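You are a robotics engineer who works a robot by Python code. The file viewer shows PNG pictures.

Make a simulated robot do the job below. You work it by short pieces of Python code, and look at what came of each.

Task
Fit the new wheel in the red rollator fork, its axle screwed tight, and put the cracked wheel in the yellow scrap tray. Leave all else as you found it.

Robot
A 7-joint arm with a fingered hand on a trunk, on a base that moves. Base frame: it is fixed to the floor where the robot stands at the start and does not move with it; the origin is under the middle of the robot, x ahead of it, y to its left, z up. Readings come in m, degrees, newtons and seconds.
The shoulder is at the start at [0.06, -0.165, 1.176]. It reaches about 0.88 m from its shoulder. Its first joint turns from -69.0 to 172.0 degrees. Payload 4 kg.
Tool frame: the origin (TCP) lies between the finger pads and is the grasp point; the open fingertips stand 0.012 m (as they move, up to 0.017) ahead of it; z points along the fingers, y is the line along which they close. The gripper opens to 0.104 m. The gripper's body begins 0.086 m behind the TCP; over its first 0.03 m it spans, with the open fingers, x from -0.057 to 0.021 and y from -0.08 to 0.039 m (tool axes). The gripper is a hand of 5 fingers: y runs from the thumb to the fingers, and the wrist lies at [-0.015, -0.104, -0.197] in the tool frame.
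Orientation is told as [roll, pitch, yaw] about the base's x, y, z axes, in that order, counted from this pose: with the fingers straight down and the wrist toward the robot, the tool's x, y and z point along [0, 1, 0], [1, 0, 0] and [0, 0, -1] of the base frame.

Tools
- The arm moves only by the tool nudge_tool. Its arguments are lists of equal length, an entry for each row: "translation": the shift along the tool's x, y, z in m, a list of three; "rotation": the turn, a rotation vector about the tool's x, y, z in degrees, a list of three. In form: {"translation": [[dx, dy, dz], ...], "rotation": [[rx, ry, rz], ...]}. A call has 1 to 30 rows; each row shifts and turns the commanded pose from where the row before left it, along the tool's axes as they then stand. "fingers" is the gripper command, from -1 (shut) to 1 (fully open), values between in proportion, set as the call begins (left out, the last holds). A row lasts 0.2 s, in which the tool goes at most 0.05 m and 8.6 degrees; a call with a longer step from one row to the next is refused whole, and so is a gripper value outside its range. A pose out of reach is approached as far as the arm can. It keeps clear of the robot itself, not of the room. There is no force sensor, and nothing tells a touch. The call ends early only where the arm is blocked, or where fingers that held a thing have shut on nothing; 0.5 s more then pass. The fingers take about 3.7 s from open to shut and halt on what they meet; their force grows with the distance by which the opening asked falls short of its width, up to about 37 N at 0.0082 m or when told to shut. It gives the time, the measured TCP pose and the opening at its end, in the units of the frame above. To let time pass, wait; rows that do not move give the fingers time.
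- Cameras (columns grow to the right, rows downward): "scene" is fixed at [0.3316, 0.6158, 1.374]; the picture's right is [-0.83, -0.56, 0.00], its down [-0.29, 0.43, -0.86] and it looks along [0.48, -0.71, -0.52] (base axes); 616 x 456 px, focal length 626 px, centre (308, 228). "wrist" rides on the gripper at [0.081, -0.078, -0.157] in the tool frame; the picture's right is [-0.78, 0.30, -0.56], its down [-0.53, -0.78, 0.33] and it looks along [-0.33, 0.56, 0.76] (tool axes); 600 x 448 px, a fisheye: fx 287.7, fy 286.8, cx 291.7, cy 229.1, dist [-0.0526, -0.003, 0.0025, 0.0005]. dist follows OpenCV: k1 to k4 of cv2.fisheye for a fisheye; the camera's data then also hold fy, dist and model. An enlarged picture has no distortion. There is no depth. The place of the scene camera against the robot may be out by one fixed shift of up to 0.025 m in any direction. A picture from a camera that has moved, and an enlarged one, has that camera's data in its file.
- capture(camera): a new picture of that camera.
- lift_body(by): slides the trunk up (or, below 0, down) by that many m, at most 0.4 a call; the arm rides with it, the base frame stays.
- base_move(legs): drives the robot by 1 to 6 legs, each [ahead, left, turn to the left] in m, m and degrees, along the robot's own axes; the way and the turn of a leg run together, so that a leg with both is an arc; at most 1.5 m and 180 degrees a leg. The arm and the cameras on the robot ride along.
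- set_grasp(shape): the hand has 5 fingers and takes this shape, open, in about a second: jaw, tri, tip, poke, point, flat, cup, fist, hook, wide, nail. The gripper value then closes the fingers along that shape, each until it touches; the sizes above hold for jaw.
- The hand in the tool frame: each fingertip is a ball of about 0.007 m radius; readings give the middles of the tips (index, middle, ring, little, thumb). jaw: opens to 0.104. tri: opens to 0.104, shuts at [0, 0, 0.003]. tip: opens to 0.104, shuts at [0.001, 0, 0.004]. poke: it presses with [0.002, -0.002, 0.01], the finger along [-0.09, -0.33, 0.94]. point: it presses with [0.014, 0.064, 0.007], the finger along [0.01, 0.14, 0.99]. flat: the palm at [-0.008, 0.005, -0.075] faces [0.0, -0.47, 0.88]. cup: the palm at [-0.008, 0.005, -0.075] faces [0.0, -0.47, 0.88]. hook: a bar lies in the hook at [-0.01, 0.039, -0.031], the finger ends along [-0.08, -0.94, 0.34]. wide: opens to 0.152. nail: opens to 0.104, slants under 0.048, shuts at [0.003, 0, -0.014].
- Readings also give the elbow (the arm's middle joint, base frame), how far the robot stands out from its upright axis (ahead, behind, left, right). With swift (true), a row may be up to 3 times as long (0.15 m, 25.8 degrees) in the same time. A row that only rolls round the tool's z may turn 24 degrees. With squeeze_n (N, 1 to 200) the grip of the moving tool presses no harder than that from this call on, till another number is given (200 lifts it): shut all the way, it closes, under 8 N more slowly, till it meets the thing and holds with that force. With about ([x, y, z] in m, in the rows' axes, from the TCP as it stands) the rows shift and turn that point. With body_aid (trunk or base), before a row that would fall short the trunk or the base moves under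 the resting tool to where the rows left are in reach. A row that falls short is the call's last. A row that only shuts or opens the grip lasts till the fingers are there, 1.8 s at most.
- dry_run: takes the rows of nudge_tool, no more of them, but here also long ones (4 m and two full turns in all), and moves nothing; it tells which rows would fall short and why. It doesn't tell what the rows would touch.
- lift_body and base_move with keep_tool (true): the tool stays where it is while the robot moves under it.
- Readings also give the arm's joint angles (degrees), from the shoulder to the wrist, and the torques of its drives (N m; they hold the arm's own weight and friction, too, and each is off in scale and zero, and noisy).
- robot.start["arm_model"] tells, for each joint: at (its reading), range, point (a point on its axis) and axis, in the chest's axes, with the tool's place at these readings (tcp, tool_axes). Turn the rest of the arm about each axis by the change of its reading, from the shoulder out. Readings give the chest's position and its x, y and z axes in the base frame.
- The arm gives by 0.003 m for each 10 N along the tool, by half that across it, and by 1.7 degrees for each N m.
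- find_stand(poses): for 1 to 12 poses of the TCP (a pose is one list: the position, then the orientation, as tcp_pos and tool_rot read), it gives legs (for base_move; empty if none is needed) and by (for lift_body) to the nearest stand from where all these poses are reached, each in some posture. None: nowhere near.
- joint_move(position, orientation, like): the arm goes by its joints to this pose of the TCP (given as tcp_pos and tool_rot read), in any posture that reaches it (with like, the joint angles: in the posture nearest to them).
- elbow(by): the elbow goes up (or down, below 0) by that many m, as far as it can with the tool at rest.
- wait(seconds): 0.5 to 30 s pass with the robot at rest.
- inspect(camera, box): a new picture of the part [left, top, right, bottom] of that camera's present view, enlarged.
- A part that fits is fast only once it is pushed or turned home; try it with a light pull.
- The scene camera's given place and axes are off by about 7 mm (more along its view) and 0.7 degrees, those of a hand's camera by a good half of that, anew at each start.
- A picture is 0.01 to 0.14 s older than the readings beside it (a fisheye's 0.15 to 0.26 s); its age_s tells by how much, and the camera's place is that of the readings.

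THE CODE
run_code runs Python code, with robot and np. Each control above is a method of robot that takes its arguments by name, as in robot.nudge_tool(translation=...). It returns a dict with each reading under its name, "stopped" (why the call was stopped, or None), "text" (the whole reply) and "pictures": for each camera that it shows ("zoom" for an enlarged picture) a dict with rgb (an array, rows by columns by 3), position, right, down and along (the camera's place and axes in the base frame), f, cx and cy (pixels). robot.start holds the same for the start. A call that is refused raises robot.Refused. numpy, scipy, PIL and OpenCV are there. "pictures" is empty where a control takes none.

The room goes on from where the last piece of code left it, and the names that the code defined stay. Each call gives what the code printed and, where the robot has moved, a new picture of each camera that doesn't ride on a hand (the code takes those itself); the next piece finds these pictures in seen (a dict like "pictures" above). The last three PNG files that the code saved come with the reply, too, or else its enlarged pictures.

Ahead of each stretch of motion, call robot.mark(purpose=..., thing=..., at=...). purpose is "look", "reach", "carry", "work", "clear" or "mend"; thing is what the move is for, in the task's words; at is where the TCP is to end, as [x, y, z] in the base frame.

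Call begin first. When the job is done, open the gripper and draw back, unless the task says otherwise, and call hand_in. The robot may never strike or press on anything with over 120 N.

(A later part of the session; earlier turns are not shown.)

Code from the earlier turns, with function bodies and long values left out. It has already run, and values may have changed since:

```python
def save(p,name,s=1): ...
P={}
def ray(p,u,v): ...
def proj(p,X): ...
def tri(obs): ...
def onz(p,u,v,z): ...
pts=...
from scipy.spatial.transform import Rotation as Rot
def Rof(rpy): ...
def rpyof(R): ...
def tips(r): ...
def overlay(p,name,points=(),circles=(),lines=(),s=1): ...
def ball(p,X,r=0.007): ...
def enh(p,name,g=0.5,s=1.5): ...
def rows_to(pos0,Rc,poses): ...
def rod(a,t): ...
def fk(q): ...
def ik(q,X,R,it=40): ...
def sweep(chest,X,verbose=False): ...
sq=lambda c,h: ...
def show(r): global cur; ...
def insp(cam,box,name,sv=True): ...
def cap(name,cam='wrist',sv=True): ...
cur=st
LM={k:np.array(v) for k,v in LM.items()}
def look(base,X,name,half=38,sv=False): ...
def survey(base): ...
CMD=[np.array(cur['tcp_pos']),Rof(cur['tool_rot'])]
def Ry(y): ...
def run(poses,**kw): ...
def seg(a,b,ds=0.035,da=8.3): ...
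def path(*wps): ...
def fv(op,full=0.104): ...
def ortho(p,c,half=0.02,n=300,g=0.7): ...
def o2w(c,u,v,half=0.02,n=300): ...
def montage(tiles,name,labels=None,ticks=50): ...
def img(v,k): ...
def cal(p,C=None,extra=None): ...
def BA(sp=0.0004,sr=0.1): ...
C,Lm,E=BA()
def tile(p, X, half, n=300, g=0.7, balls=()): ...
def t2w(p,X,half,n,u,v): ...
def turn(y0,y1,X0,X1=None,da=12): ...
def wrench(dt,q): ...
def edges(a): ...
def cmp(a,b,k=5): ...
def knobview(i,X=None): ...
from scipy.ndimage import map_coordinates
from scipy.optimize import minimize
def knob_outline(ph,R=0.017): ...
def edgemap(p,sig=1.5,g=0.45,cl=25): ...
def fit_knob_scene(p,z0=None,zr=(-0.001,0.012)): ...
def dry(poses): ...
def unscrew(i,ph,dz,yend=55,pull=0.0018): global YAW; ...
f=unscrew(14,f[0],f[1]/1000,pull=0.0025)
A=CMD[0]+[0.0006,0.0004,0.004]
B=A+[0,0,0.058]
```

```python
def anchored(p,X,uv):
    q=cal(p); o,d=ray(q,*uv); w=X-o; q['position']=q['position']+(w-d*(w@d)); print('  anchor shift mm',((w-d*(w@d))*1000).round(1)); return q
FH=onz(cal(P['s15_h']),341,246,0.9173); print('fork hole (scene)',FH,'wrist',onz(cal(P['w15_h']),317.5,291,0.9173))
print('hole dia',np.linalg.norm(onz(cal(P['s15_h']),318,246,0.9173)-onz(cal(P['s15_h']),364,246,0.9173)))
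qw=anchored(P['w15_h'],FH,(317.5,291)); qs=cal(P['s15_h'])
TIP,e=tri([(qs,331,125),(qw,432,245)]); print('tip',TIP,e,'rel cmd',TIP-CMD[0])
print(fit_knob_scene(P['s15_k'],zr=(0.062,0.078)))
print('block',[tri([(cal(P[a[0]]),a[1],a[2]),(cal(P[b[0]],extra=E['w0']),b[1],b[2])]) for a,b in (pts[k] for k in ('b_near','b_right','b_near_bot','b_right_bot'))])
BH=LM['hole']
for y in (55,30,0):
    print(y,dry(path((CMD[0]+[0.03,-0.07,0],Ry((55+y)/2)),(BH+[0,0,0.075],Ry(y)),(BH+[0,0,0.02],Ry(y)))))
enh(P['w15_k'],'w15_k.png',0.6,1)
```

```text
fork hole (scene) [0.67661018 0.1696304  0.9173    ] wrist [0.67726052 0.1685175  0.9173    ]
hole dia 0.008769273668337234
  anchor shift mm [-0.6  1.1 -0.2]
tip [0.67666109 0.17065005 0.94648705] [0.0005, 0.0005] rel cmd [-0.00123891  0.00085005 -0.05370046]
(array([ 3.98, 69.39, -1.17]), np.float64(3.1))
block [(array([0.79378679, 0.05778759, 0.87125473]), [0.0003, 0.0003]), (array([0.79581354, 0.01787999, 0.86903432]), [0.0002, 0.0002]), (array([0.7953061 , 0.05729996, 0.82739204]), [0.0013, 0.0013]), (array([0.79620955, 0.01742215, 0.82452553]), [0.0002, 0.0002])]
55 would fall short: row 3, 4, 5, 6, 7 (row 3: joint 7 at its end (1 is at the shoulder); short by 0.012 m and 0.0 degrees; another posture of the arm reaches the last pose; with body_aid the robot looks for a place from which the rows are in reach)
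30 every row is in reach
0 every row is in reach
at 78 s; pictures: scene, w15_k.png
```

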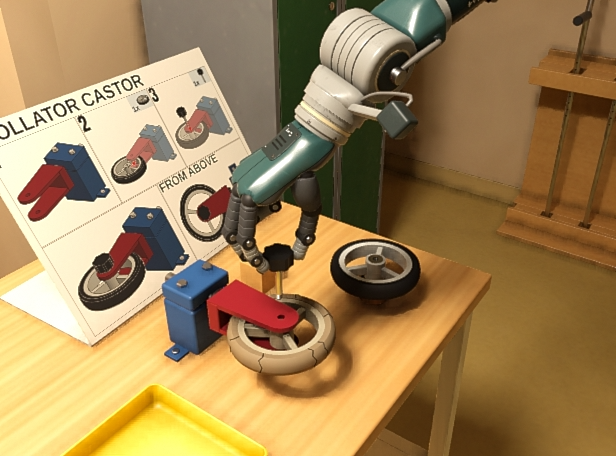

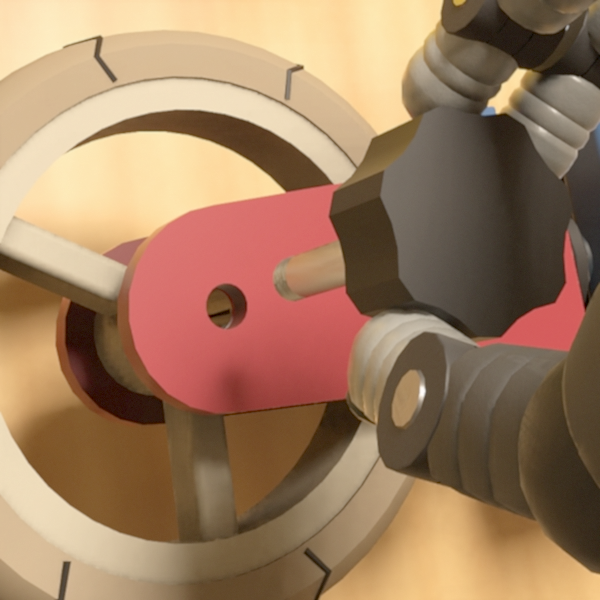

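```python
CMD[0]=CMD[0]+[-0.001,0,-0.0015]; KC=np.array([0.6765,0.1695,0.9288])
tipT=CMD[1].T@(TIP-CMD[0]); print(tipT)
YB=30; G=BH+[0,0,0.008]-Ry(YB)@tipT
run(path((np.r_[CMD[0][:2]*0.5+G[:2]*0.5+[-0.01,-0.01],0.998],Ry(42),0.028),(G+[-0.004,0.003,0.035],Ry(YB),0.025),(G,Ry(YB),0.012),(G,Ry(YB)),(G,Ry(YB))))
print(cur['fingertips'])
cap('w16',sv=False); cap('s16','scene',False); survey('w16')
look('s16',BH+[0,0,0.02],'s16_h',38,True);look('w16',BH+[0,0,0.005],'w16_h',30,True); look('w16',G,'w16_k',55)
Xh=BH+[0,0,0.004]
montage([[tile(cal(P[n]),Xh,0.015,500,0.8) for n in ('s16_h','w16_h')]],'m1.png')
```

```text
[0.00068327 0.00055929 0.05220046]
t 81.2 pos [0.8163, 0.0358, 0.9296] rot [-0.3, 0.2, 30.1] open 0.027 stop None
  q [107.5, 43.3, -123.7, 94.0, -94.5, 33.4, -154.7] tau [17.55, -2.22, 8.97, -0.07, -0.26, -0.77, -0.27] elbow [0.5051, -0.2239, 1.2424] chest [0.1983, 0.1625, 1.1774]
  err mm [ 0.9 -1.   0. ] deg [-0.4  0.   0.1]
[[0.009, 0.0184, 0.004], [-0.0093, 0.0183, 0.0037], [-0.025, -0.0044, -0.0653], [-0.0372, -0.0056, -0.0706], [-0.0002, -0.0234, 0.0025]]
at 81 s; pictures: scene, s16_h.png, w16_h.png, m1.png
```

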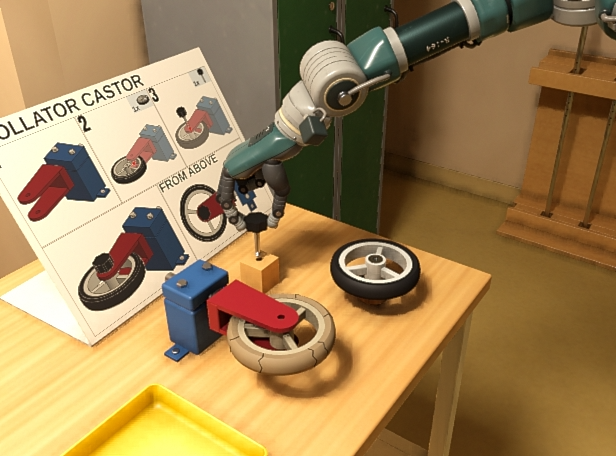

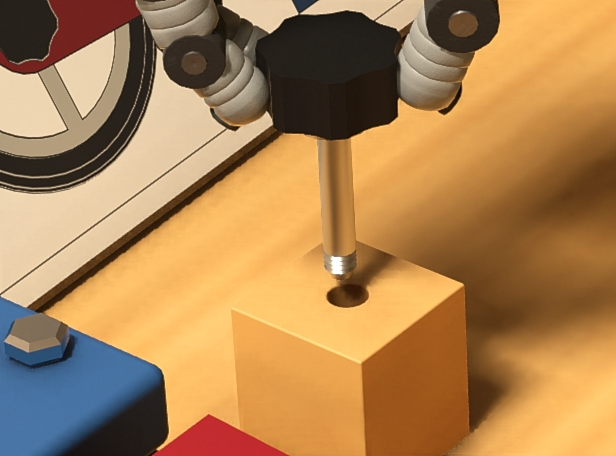

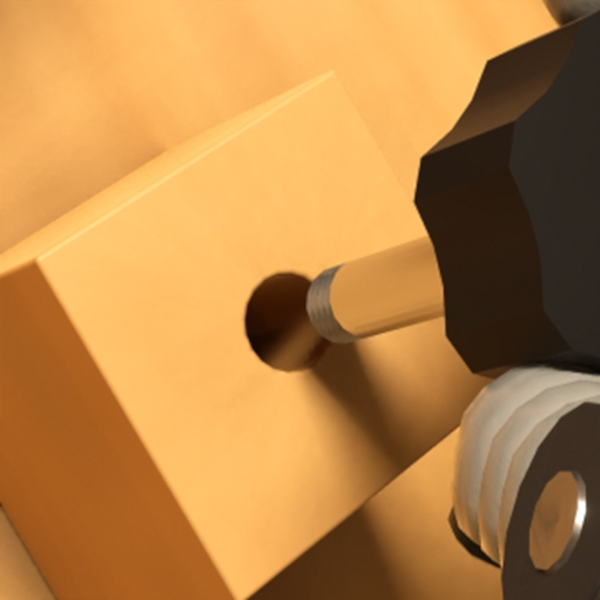

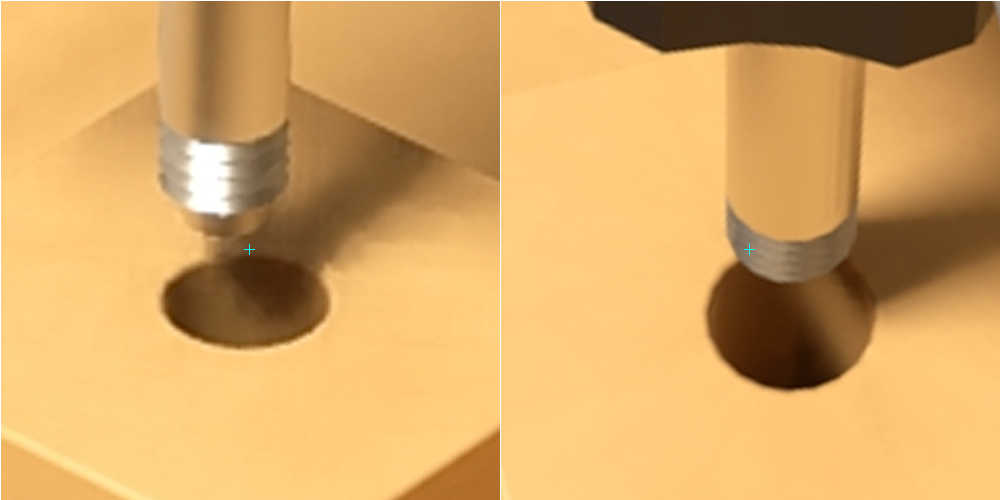

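```python
def tp(n,X,half,N,u,v): 
    q=cal(P[n]); return proj(q,t2w(q,X,half,N,u,v))
hs=tp('s16_h',Xh,0.015,500,245.5,302); hw=tp('w16_h',Xh,0.015,500,291.5,317)
BHs=onz(cal(P['s16_h']),*hs,BH[2]); print(BHs)
qw=anchored(P['w16_h'],BHs,hw)
TIP,e=tri([(cal(P['s16_h']),*tp('s16_h',Xh,0.015,500,224,180)),(qw,*tp('w16_h',Xh,0.015,500,292,226))]); print((TIP-BHs)*1000,e)
ks=['fkR','fkL','boltR','boltL','newhole']
montage([[ortho(cal(P[img(v,k)]),LM[k],0.025,250) for k in ks] for v in ('w15','w16')],'m2.png')
```

```text
[0.81580478 0.03772885 0.86936547]
  anchor shift mm [2.8 2.  1.1]
[ 2.12569694 -0.56529665  7.59753926] [0.0, 0.0]
at 81 s; pictures: m2.png
```

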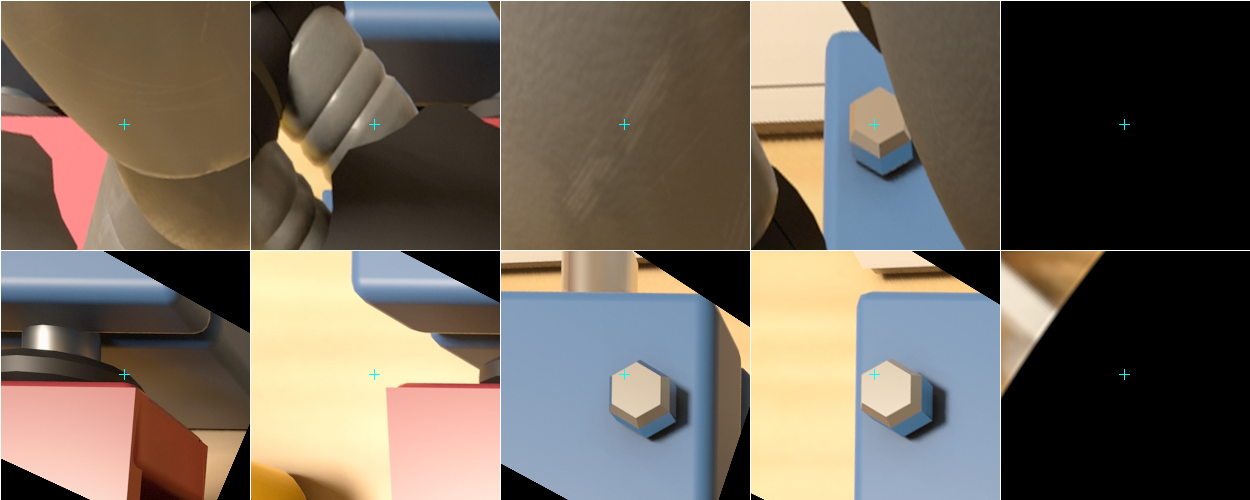

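```python
A=CMD[0]+[-0.0020,0.0005,-0.002]; B=A+[0,0,-0.0325]
run(path((A,Ry(YB)),(B,Ry(YB),0.005),(B,Ry(YB))))
print(cur['fingertips'])
def fit_knob_at(p,c,zr):
    old=LM['knob']; LM['knob']=np.array(c)
    try: return fit_knob_scene(p,zr=zr)
    finally: LM['knob']=old
cap('s17','scene',False); look('s17',BH+[0,0,0.02],'s17_h',38,True)
print(fit_knob_at(P['s16_h'],BHs+[0.0021,-0.0006,0],(0.06,0.075)),fit_knob_at(P['s17_h'],BHs,(0.025,0.045)))
```

```text
t 83.1 pos [0.8157, 0.0371, 0.893] rot [-0.3, 0.2, 30.1] open 0.027 stop None
  q [104.5, 42.0, -125.9, 93.1, -98.9, 29.4, -151.1] tau [18.67, -0.89, 8.51, 0.48, -0.21, -0.71, -0.25] elbow [0.5118, -0.215, 1.2325] chest [0.1982, 0.1614, 1.1782]
  err mm [ 2.3 -0.2 -2.1] deg [-0.4  0.   0.1]
[[0.009, 0.0184, 0.004], [-0.0093, 0.0183, 0.0037], [-0.025, -0.0044, -0.0653], [-0.0372, -0.0056, -0.0706], [-0.0002, -0.0234, 0.0025]]
(array([32.34, 68.48,  0.12]), np.float64(2.67)) (array([32.04, 33.65, -0.74]), np.float64(2.75))
at 83 s; pictures: scene, s17_h.png
```

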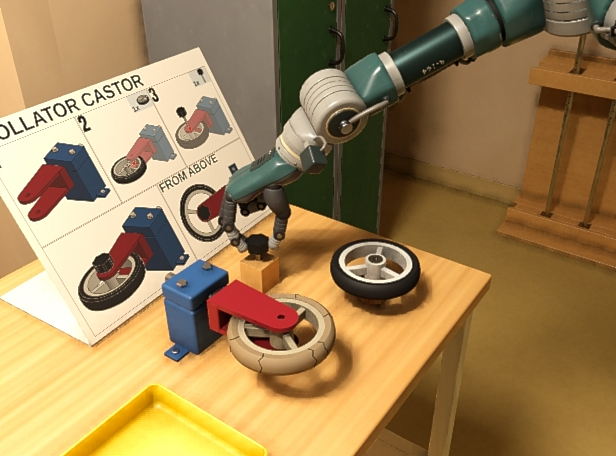

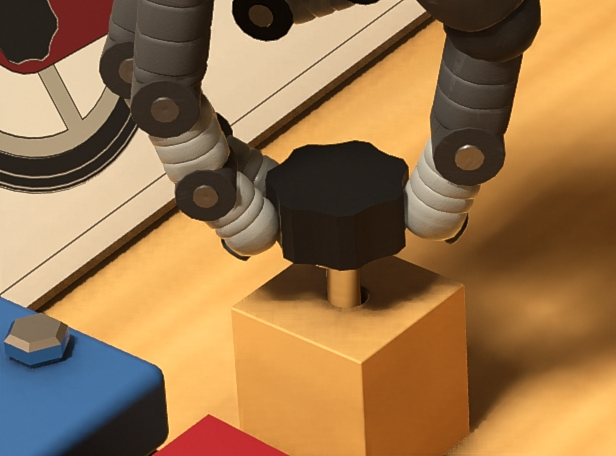

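```python
B=CMD[0]+[-0.0005,-0.0002,-0.008]
run(path((B,Ry(YB),0.003)))
print(cur['fingertips'])
cap('s18','scene',False); look('s18',BH+[0,0,0.02],'s18_h',38,True)
print(fit_knob_at(P['s18_h'],BHs,(0.02,0.04)))
# wheel geometry
NW=LM['newhole']
for n,nm,ex in (('s0b','g1',None),('w0b','g2',E['w0'])):
    q=cal(P[n],extra=ex)
    overlay(q,nm+'.png',[NW],circles=[(NW,0.0135),(NW+[0,0,-0.005],0.046),(NW+[0,0,-0.005],0.04),(NW+[0,0,-0.025],0.04),(NW+[0,0,-0.015],0.06),(NW+[0,0,-0.03],0.0135)],s=1.5)
```

```text
t 84.1 pos [0.8137, 0.036, 0.8854] rot [-0.3, 0.2, 30.2] open 0.0272 stop None
  q [103.6, 42.1, -126.1, 93.2, -100.5, 28.7, -150.0] tau [17.31, -0.78, 7.77, -0.03, -0.11, -0.83, -0.25] elbow [0.5122, -0.2152, 1.2269] chest [0.1981, 0.1613, 1.1782]
  err mm [ 0.8 -1.1 -1.7] deg [-0.4  0.   0.2]
[[0.009, 0.0184, 0.004], [-0.0093, 0.0183, 0.0037], [-0.025, -0.0044, -0.0653], [-0.0372, -0.0056, -0.0706], [-0.0002, -0.0234, 0.0025]]
(array([30.57, 24.92,  1.12]), np.float64(2.72))
at 84 s; pictures: scene, s18_h.png, g1.png, g2.png
```

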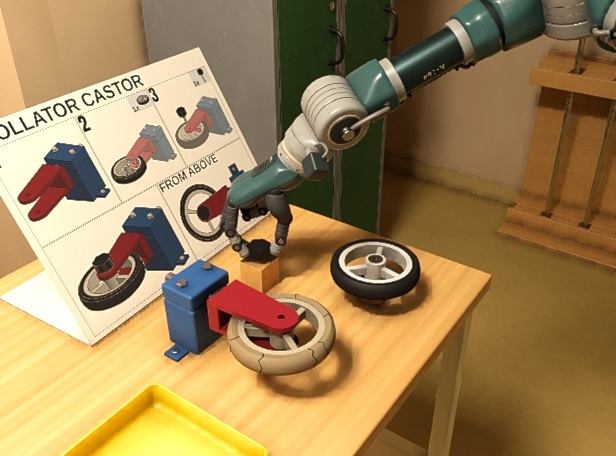

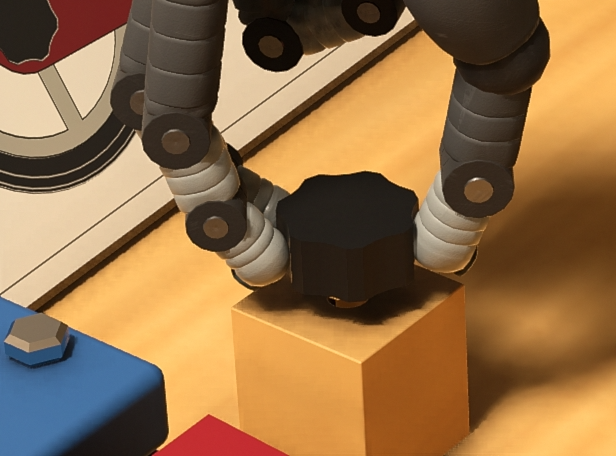

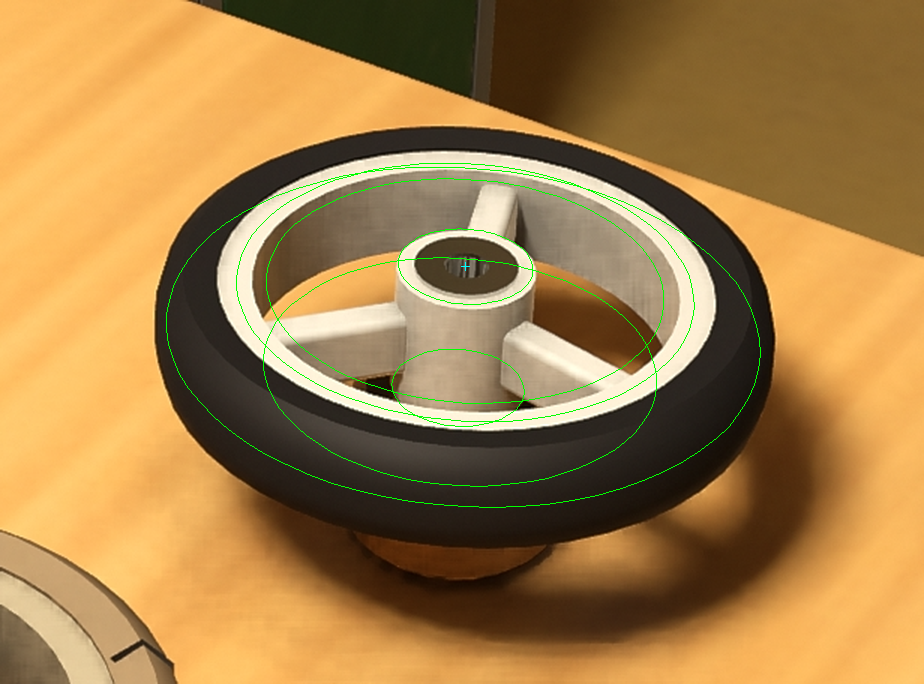

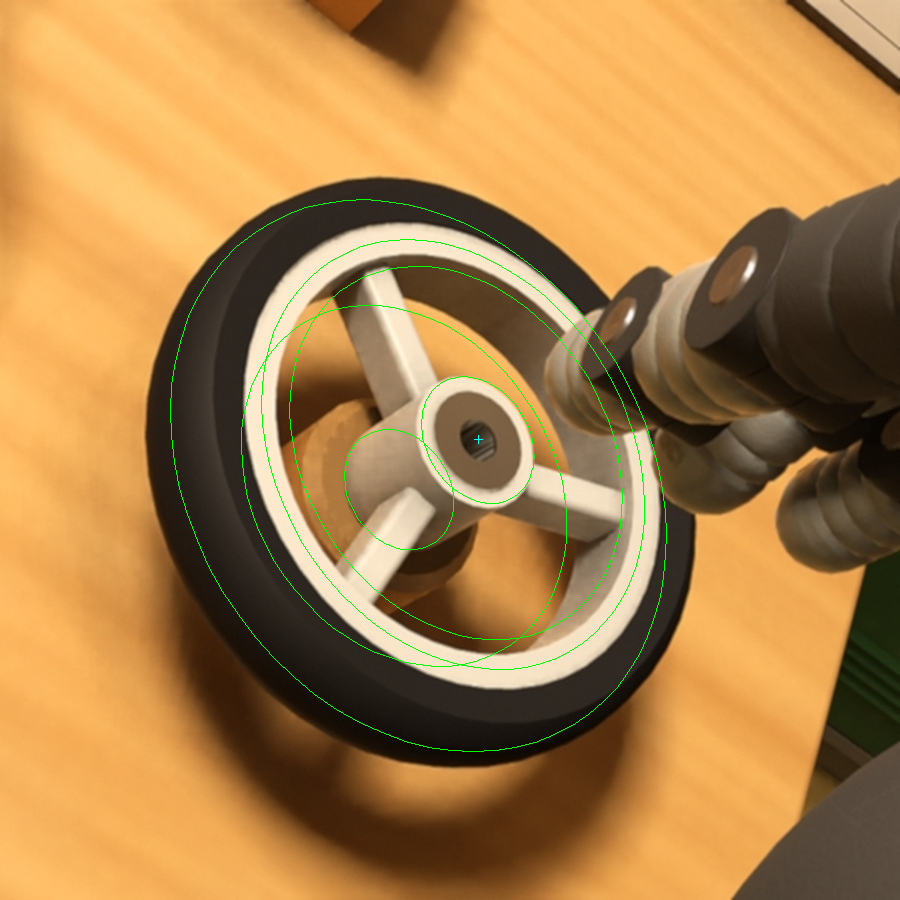

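```python
def circ(c,r,R=np.eye(3),n=120,a0=0,a1=360):
    a=np.radians(np.linspace(a0,a1,n)); return np.array(c)+ (r*np.stack([np.cos(a),np.sin(a),0*a],1))@R.T
def samp(e,q,X):
    uv=proj(q,X); return map_coordinates(e,[uv[:,1],uv[:,0]],order=1,mode='constant')
def nm(fun,x0,steps):
    x0=np.array(x0,float); s=minimize(fun,x0,method='Nelder-Mead',options=dict(initial_simplex=x0+np.vstack([np.zeros(len(x0)),np.diag(steps)]),xatol=1e-3,fatol=1e-5,maxiter=4000)); return s.x,-s.fun
def ringfit(n,c,r,ex=None):
    q=cal(P[n],extra=ex); x=[0,r*1000]
    for sig in (4,1.5):
        e=edgemap(P[n],sig,0.8,60); x,s=nm(lambda x:-samp(e,q,circ(c+[0,0,x[0]/1000],x[1]/1000)).mean(),x,[.5,.5])
    return round(c[2]+x[0]/1000,4),round(x[1],2),round(s,2)
for r in (0.05,0.043): print('new',ringfit('s0b',NW+[0,0,-0.004],r),ringfit('w0b',NW+[0,0,-0.004],r,E['w0']),ringfit('w1_new',NW+[0,0,-0.004],r,E['w1']))
print('new low',ringfit('s0b',NW+[0,0,-0.026],0.043),ringfit('w1_new',NW+[0,0,-0.026],0.043,E['w1']))
OW=np.r_[FH[:2],0.907]
for r in (0.05,0.043): print('old',ringfit('s0a',OW,r),ringfit('w1_wheel',OW,r,E['w1']),ringfit('w2_wheel',OW,r,E['w2']),ringfit('w3_wheel',OW,r,E['w3']))
q=cal(P['s15_h'])
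overlay(q,'g1.png',[FH],circles=[(FH,0.02),(FH+[0,0,-0.006],0.02),(FH+[0,0,-0.038],0.02),(FH+[0,0,-0.038],0.014)],s=1.8)
q2=cal(P['w2'],extra=E['w2']);q1=cal(P['w1'],extra=E['w1']);q0_=cal(P['w0c'],extra=E['w0']);qs=cal(P['s0'])
TR=[tri([(qs,156,384),(q0_,481,464),(q1,227/1.5,320/1.5),(q2,177/1.5,567/1.5)]),tri([(qs,266,449),(q0_,350,535),(q1,130/1.5,501/1.5),(q2,391/1.5,620/1.5)]),tri([(q0_,305,325),(q1,95/1.5,222/1.5)])]
print(TR); print(onz(q0_,70,356,TR[0][0][2]))
look('s18',OW,'s18_w',50); enh(P['s18_w'],'g2.png',0.7,1.8)
```

```text
new (np.float64(0.8854), np.float64(49.9), np.float64(3.41)) (np.float64(0.8847), np.float64(49.83), np.float64(3.05)) (np.float64(0.8848), np.float64(49.84), np.float64(2.96))
new (np.float64(0.8849), np.float64(42.98), np.float64(2.72)) (np.float64(0.8844), np.float64(42.85), np.float64(2.65)) (np.float64(0.8844), np.float64(42.87), np.float64(2.29))
new low (np.float64(0.8732), np.float64(34.16), np.float64(1.68)) (np.float64(0.8696), np.float64(38.29), np.float64(1.41))
old (np.float64(0.9057), np.float64(49.62), np.float64(1.65)) (np.float64(0.9058), np.float64(49.2), np.float64(1.49)) (np.float64(0.9056), np.float64(49.58), np.float64(1.51)) (np.float64(0.9047), np.float64(49.71), np.float64(1.54))
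old (np.float64(0.9054), np.float64(42.88), np.float64(2.22)) (np.float64(0.9061), np.float64(42.51), np.float64(1.96)) (np.float64(0.9053), np.float64(42.97), np.float64(1.87)) (np.float64(0.9046), np.float64(42.97), np.float64(2.19))
[(array([0.77033705, 0.28638355, 0.85649005]), [0.0019, 0.0007, 0.0033, 0.0018]), (array([0.60906794, 0.28677442, 0.85900385]), [0.0009, 0.0007, 0.0011, 0.0009]), (array([0.76886422, 0.44749111, 0.85879731]), [0.0026, 0.0026])]
[0.61227351 0.45442183 0.85649005]
at 84 s; pictures: g1.png, g2.png
```

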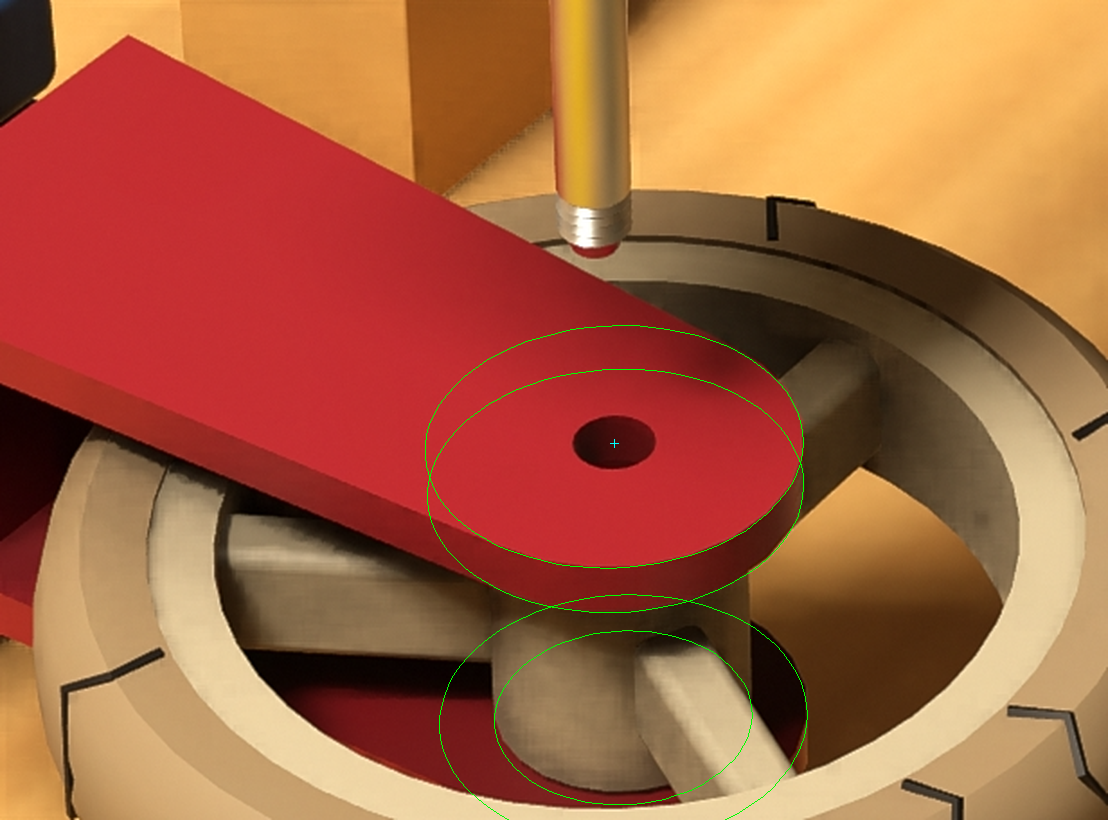

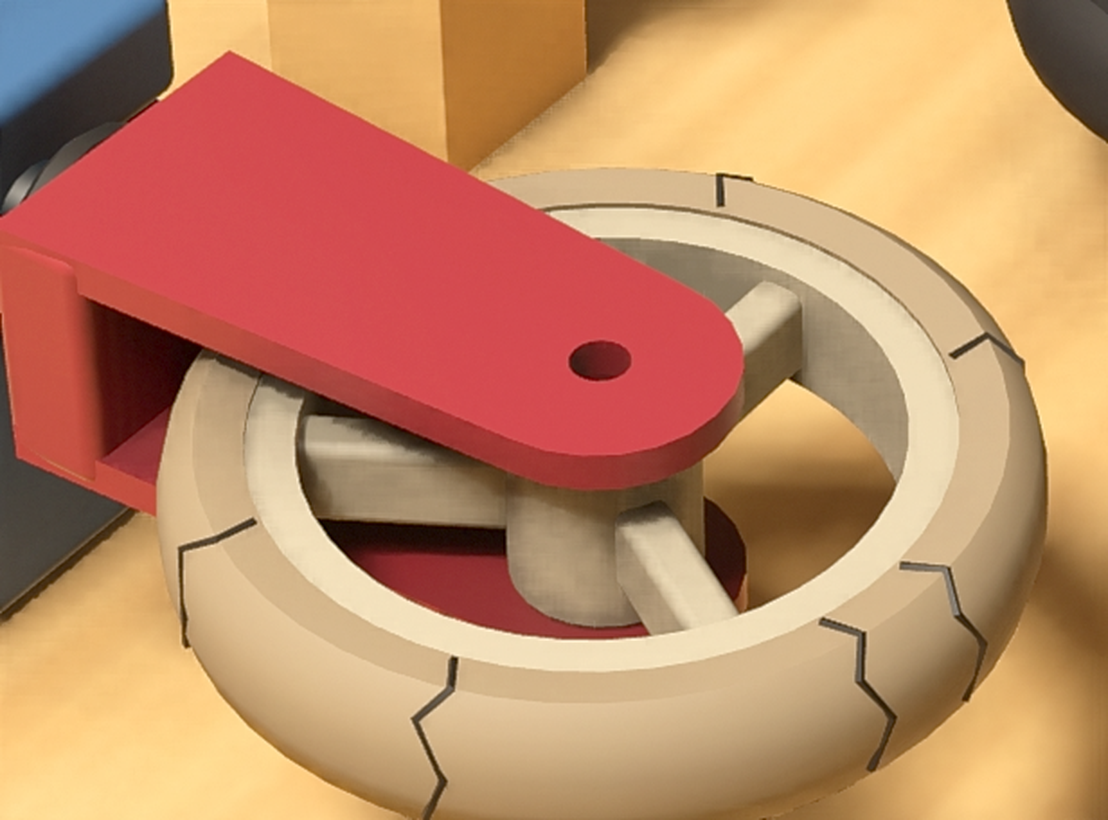

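```python
TH=20
def Rw(y,th=TH): return Rof([0,th,y])
def rad(y): return np.array([np.cos(np.radians(y)),np.sin(np.radians(y)),0])
YO=-153; GO=np.r_[FH[:2],0.8955]+0.054*rad(YO); print(GO)
up=np.r_[BHs[:2],0.925]
wps=[(np.array([0.78,0.055,0.965]),Rw(-15,4)),(np.array([0.68,0.105,0.965]),Rw(-100,14)),(GO+[0,0,0.03],Rw(YO))]
from_=tuple(CMD); print(dry([(up,Ry(YB))]+wps+[(GO,Rw(YO)),(GO+[-0.095,0,0],Rw(YO)),(GO+[-0.09,0.12,0.01],Rw(-140)),(np.array([0.658,0.336,0.85]),Rw(-135,14))]))
robot.mark(purpose='clear',thing='axle',at=up.tolist())
run(path((CMD[0]+[0.0005,0.0003,-0.002],Ry(YB))))
run([tuple(CMD)],fingers=fv(0.048))
run(path((up,Ry(YB),0.02)))
robot.mark(purpose='reach',thing='cracked wheel',at=GO.tolist())
run(path(*wps,wps[-1]),fingers=fv(0.031)); print(cur['fingertips'])
cap('w19'); cap('s19','scene',False); look('s19',GO+[0.02,0,0.01],'s19_g',50,True); look('w19',GO+[0.03,0.01,0.015],'w19_g',70,True); survey('w19'); look('w19',FH,'w19_h',30); look('s19',BH+[0,0,0.02],'s19_b',38);
```

```text
[0.62849583 0.14511491 0.8955    ]
every row is in reach
t 84.5 pos [0.8141, 0.0367, 0.884] rot [-0.3, 0.2, 30.1] open 0.0272 stop None
  q [103.4, 42.0, -126.1, 93.1, -100.8, 28.6, -149.7] tau [17.47, -1.68, 7.9, -0.12, -0.18, -0.78, -0.21] elbow [0.5158, -0.2155, 1.2246] chest [0.1981, 0.1614, 1.1782]
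  err mm [ 0.7 -0.7 -1.1] deg [-0.4  0.   0.1]
t 86.2 pos [0.814, 0.0367, 0.8842] rot [-0.3, 0.2, 30.1] open 0.0473 stop None
  q [103.4, 42.0, -126.1, 93.1, -100.8, 28.6, -149.8] tau [18.36, -1.5, 8.08, 0.13, -0.17, -0.73, -0.19] elbow [0.5136, -0.217, 1.2288] chest [0.198, 0.1614, 1.1782]
  err mm [ 0.6 -0.7 -0.9] deg [-0.4  0.   0.1]
t 87.3 pos [0.8156, 0.0387, 0.9247] rot [-0.3, 0.2, 30.1] open 0.0475 stop None
  q [107.2, 43.0, -124.1, 94.3, -95.7, 32.8, -153.4] tau [16.63, -1.79, 8.89, -0.08, -0.11, -0.69, -0.27] elbow [0.5089, -0.2184, 1.2425] chest [0.1978, 0.1614, 1.1782]
  err mm [-0.2  1.  -0.3] deg [-0.4  0.   0.1]
t 92.7 pos [0.6279, 0.1441, 0.9256] rot [0.0, 19.7, -152.9] open 0.0307 stop None
  q [104.8, 23.4, -112.6, 106.0, -67.6, 81.8, 48.0] tau [15.98, -0.23, 7.64, 1.05, 0.29, 0.19, -0.21] elbow [0.5632, -0.1163, 1.2509] chest [0.1978, 0.163, 1.1765]
  err mm [-0.6 -1.   0.1] deg [-0.1  0.3  0.1]
[[0.0087, 0.0233, 0.0034], [-0.0092, 0.0211, 0.0038], [-0.0251, -0.0073, -0.0557], [-0.0369, -0.0083, -0.0622], [0.0, -0.0225, 0.0032]]
at 93 s; pictures: scene, w19.png, s19_g.png, w19_g.png
```

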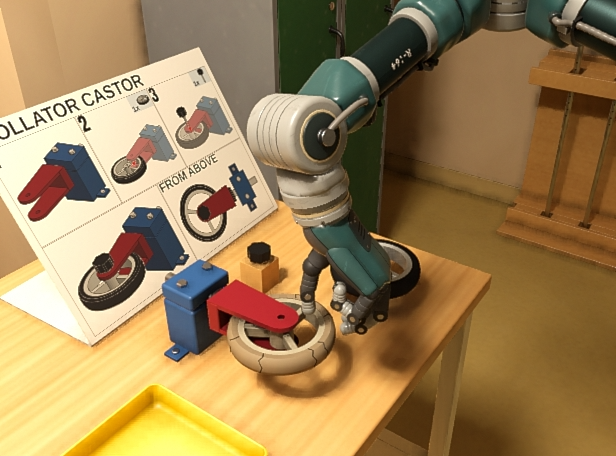

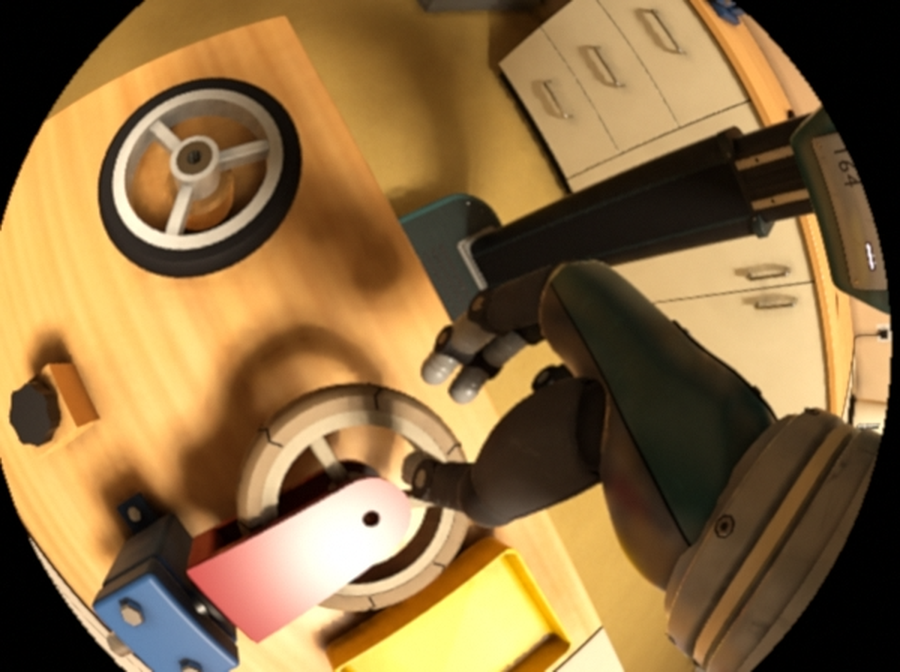

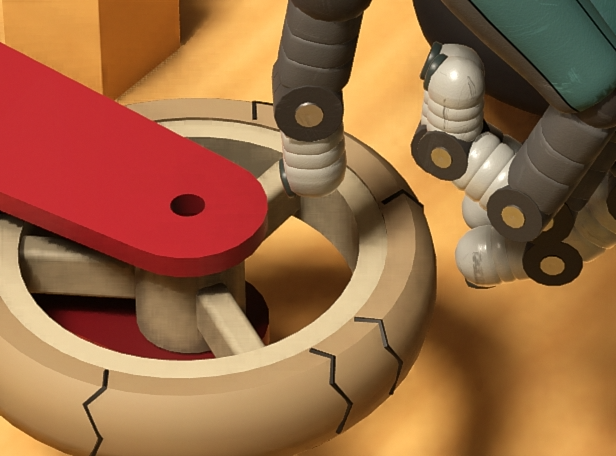

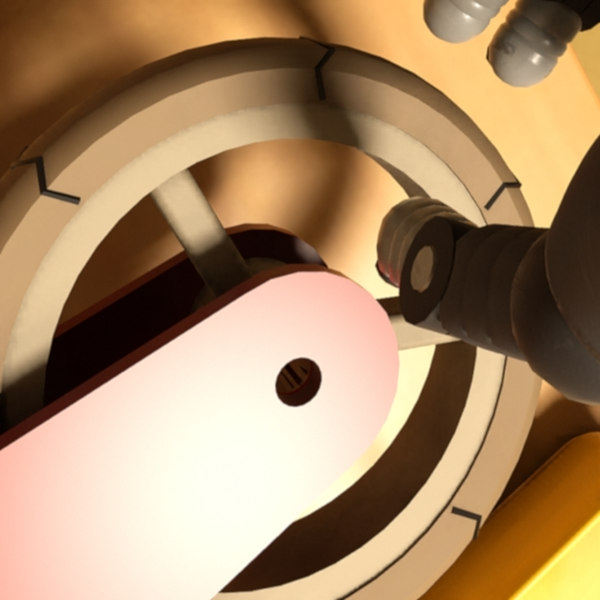

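```python
qw=anchored(P['w19_g'],FH,(298.5,382)); qs=cal(P['s19_g'])
def pol(X,c=FH): d=X-c; return round(1000*np.hypot(*d[:2]),1),round(np.degrees(np.arctan2(d[1],d[0])),1),round(X[2],4)
for a,b in (((315,167),(416,236)),((483,254),(521,55))):
    X,e=tri([(qs,*a),(qw,*b)]); print(pol(X),e)
print([pol(x) for x in tips(cur)[[4,1]]])
print(fit_knob_at(P['s19_b'],BHs,(0.012,0.03)))
```

```text
anchor shift mm [-0.3  0.7  0.4]
(np.float64(32.6), np.float64(-152.7), np.float64(0.9326)) [0.0004, 0.0004]
(np.float64(75.5), np.float64(-160.0), np.float64(0.9174)) [0.0001, 0.0001]
[(np.float64(32.7), np.float64(-152.0), np.float64(0.9302)), (np.float64(74.1), np.float64(-159.6), np.float64(0.9149))]
(array([31.28, 19.71,  0.75]), np.float64(2.93))
at 93 s; pictures: none, as the robot has not moved
```

```python
run(path((GO,Rw(YO),0.008)))
run([tuple(CMD)],fingers=-1,squeeze_n=20); print(cur['fingertips'])
def Rt(a,b): return Rot.from_rotvec([a,b,0],degrees=True).as_matrix()
def fitwheel(views,c,t=(0,0),rs=(0.0499,0.043),sigs=(8,4,1.5),draw=None):
    x=np.r_[0,0,0,t]*1.0
    for sig in sigs:
        es=[edgemap(q,sig,0.8,60/max(1,sig/2)) for q in views]
        def sc(x):
            X=np.vstack([circ(c+x[:3]/1000,r,Rt(*x[3:])) for r in rs]); return -np.mean([samp(e,q,X).mean() for e,q in zip(es,views)])
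        for _ in range(2): x,s=nm(sc,x,[sig/4]*5)
    cc=c+x[:3]/1000
    if draw:
        for i,q in enumerate(views): overlay(q,f'{draw}{i}.png',lines=[circ(cc,r,Rt(*x[3:])) for r in rs],s=1.3)
    print('rim centre',cc.round(4),'tilt about x,y',x[3:].round(2),'score',round(s,2)); return cc,x[3:]
def wheelpics(i,c):
    cap(f'w{i}',sv=False); cap(f's{i}','scene',False); look(f's{i}',c,f's{i}_g',50); look(f'w{i}',c,f'w{i}_g',90); look(f'w{i}',FH,f'w{i}_h',30); survey(f'w{i}')
    return [cal(P[f's{i}_g']),cal(P[f'w{i}_g'])]
OW=np.r_[FH[:2],0.9054]
v=wheelpics(20,OW); fitwheel(v,OW,draw='g');
```

```text
t 94.0 pos [0.6272, 0.1443, 0.8941] rot [0.0, 19.7, -152.9] open 0.0307 stop None
  q [101.7, 22.7, -114.4, 105.3, -70.7, 79.3, 48.2] tau [16.77, 0.44, 7.32, 0.55, 0.15, 0.21, -0.2] elbow [0.5699, -0.1135, 1.2345] chest [0.1979, 0.163, 1.1765]
  err mm [-1.3 -0.8 -1.4] deg [-0.1  0.3  0.1]
t 96.1 pos [0.6272, 0.1447, 0.8941] rot [-0.1, 19.5, -152.8] open 0.0151 stop None
  q [101.7, 22.6, -114.4, 105.1, -70.4, 79.6, 48.0] tau [17.84, -0.38, 7.99, 0.0, 0.13, 0.27, -0.27] elbow [0.5699, -0.1135, 1.2345] chest [0.198, 0.163, 1.1764]
  err mm [-1.3 -0.4 -1.4] deg [-0.1  0.5  0.2]
[[0.01, 0.0141, 0.0038], [-0.0108, 0.0134, 0.0042], [-0.025, -0.0056, -0.0635], [-0.036, -0.0058, -0.0688], [-0.0006, -0.0169, 0.0027]]
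rim centre [0.6772 0.1682 0.903 ] tilt about x,y [3.79 0.33] score 1.59
at 96 s; pictures: scene, g0.png, g1.png
```

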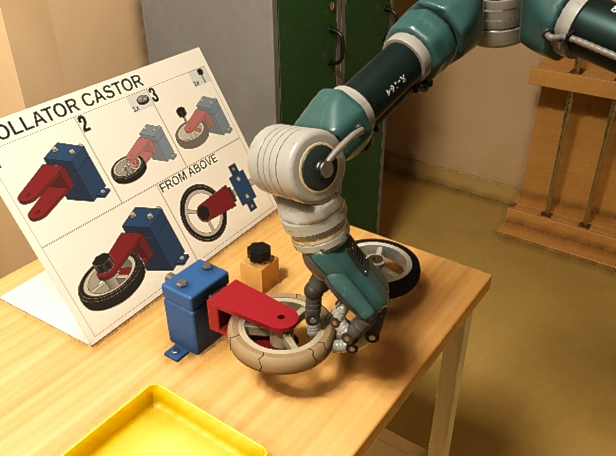

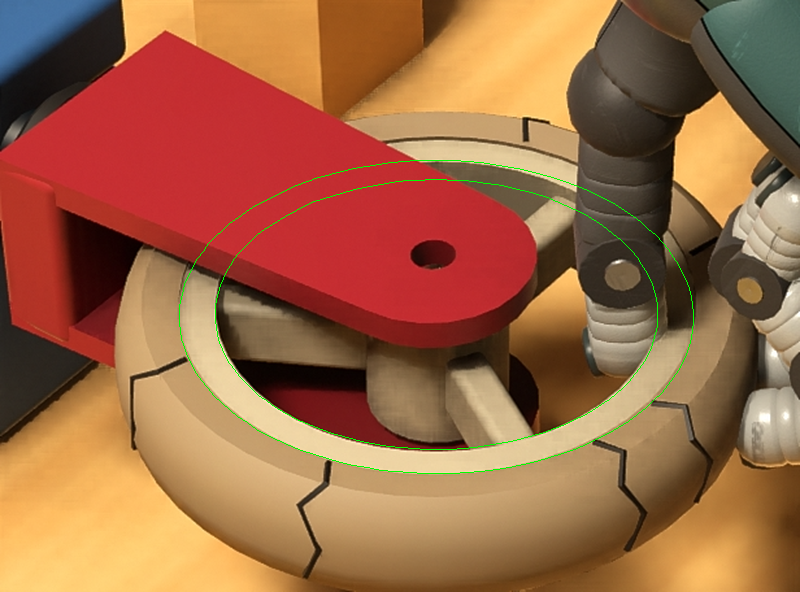

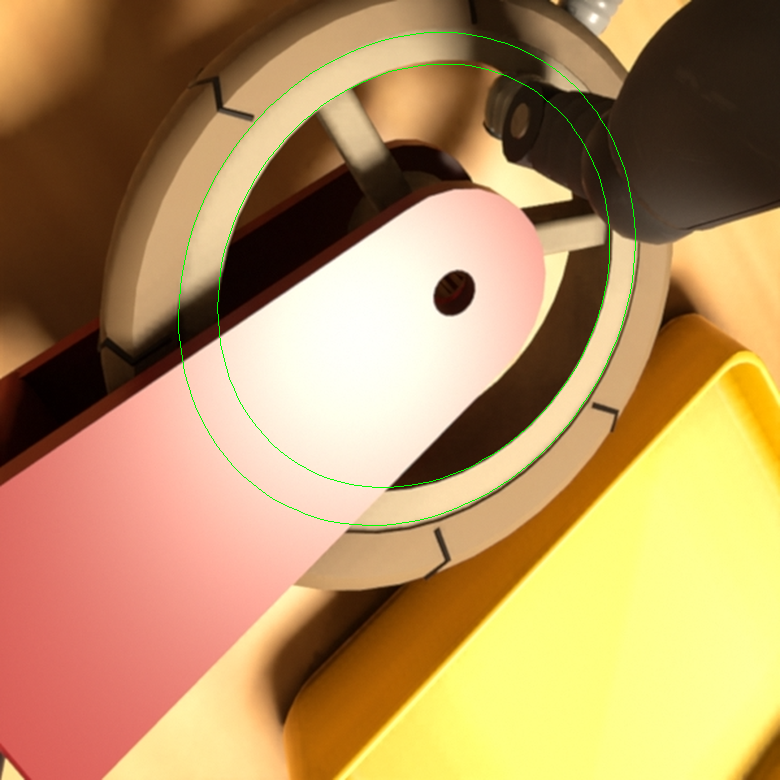

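```python
fitwheel(v[:1],OW,sigs=(2,1.5))
robot.mark(purpose='carry',thing='cracked wheel',at=[0.657,0.335,0.853])
d=np.array([-1,0.014,0])
run(path((GO+d*0.006+[0,0,0.0007],Rw(YO)),(GO+d*0.04+[0,0,0.001],Rw(YO),0.007),(GO+d*0.095+[0,0,0.001],Rw(YO),0.014),(GO+d*0.095+[0,0,0.001],Rw(YO)))); print(cur['fingertips'])
c=OW+d*0.095
v=wheelpics(21,c); fitwheel(v,c,sigs=(4,1.5),draw='g');
```

```text
rim centre [0.6768 0.1683 0.9056] tilt about x,y [ 0.89 -1.03] score 1.76
t 98.7 pos [0.5326, 0.147, 0.8966] rot [-0.2, 19.9, -152.8] open 0.0136 stop None
  q [103.6, 23.5, -114.9, 123.3, -73.1, 73.8, 64.3] tau [14.83, 0.51, 6.83, 0.49, 0.21, 0.17, -0.24] elbow [0.5671, -0.1192, 1.2449] chest [0.1982, 0.1628, 1.1776]
  err mm [-0.9  0.6  0.1] deg [0.1 0.2 0.3]
[[0.01, 0.0141, 0.0038], [-0.008, 0.0131, 0.0045], [-0.0253, -0.0041, -0.0651], [-0.0375, -0.0045, -0.071], [-0.0001, -0.0167, 0.0014]]
rim centre [0.5808 0.1683 0.9041] tilt about x,y [ 2.86 -3.15] score 1.3
at 99 s; pictures: scene, g0.png, g1.png
```

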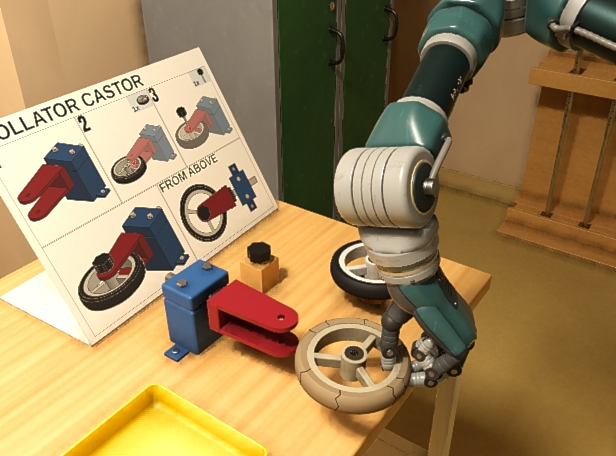

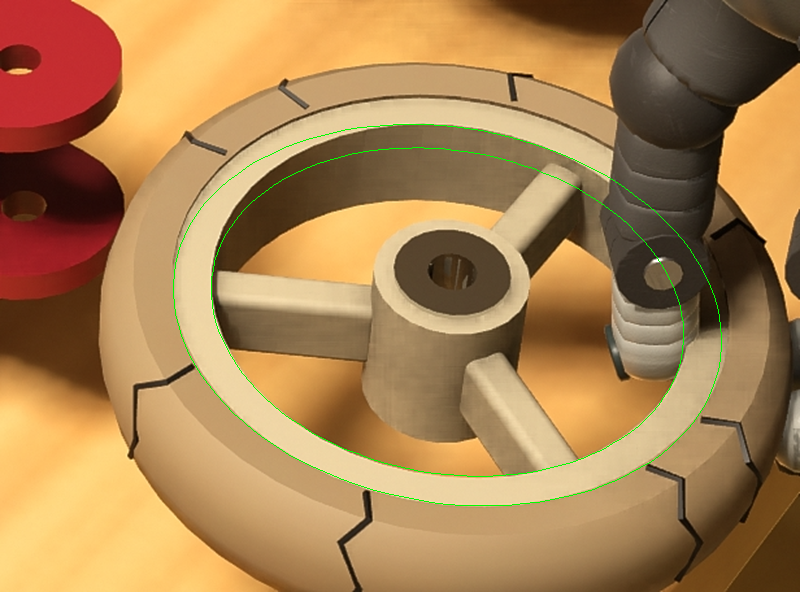

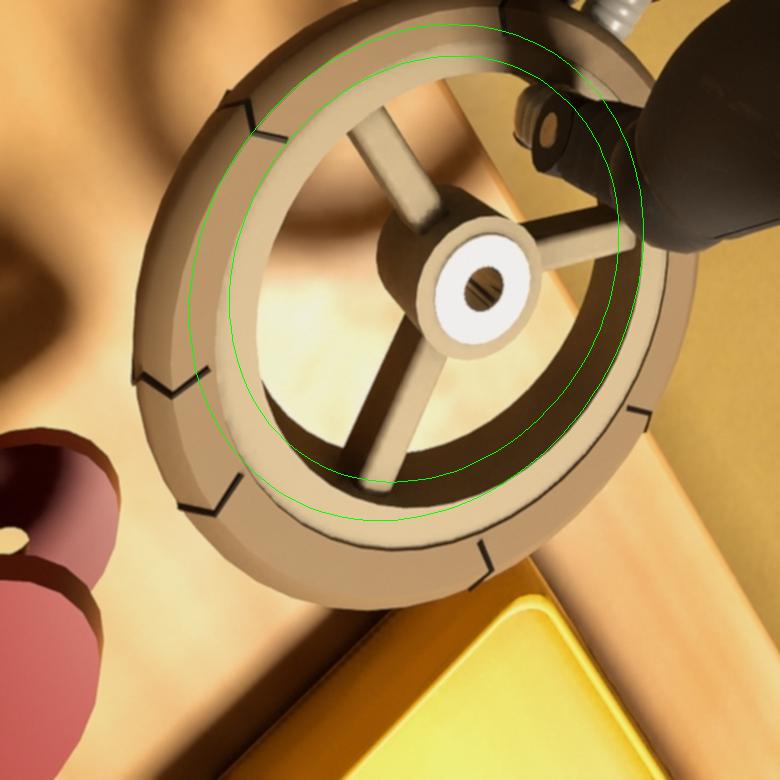

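```python
H,e=tri([(v[0],452/1.3,272/1.3),(v[1],484/1.3,289/1.3)]); print(H,e)
for q in v: fitwheel([q],H-[0,0,0.0047],t=(1,-4),sigs=(3,1.5))
cc,tt=fitwheel(v,H-[0,0,0.0047],t=(1,-4),sigs=(3,1.5),draw='g')
look('s21',FH+[0.02,0,-0.02],'s21_f',38); enh(P['s21_f'],'g2.png',0.6,1.6)
```

```text
[0.57810051 0.17247019 0.91621036] [0.0003, 0.0003]
rim centre [0.5784 0.1716 0.9109] tilt about x,y [-0.73 -4.39] score 2.21
rim centre [0.5788 0.173  0.91  ] tilt about x,y [-0.67 -4.45] score 2.01
rim centre [0.5783 0.1721 0.9113] tilt about x,y [-0.75 -4.54] score 2.0
at 99 s; pictures: g0.png, g1.png, g2.png
```

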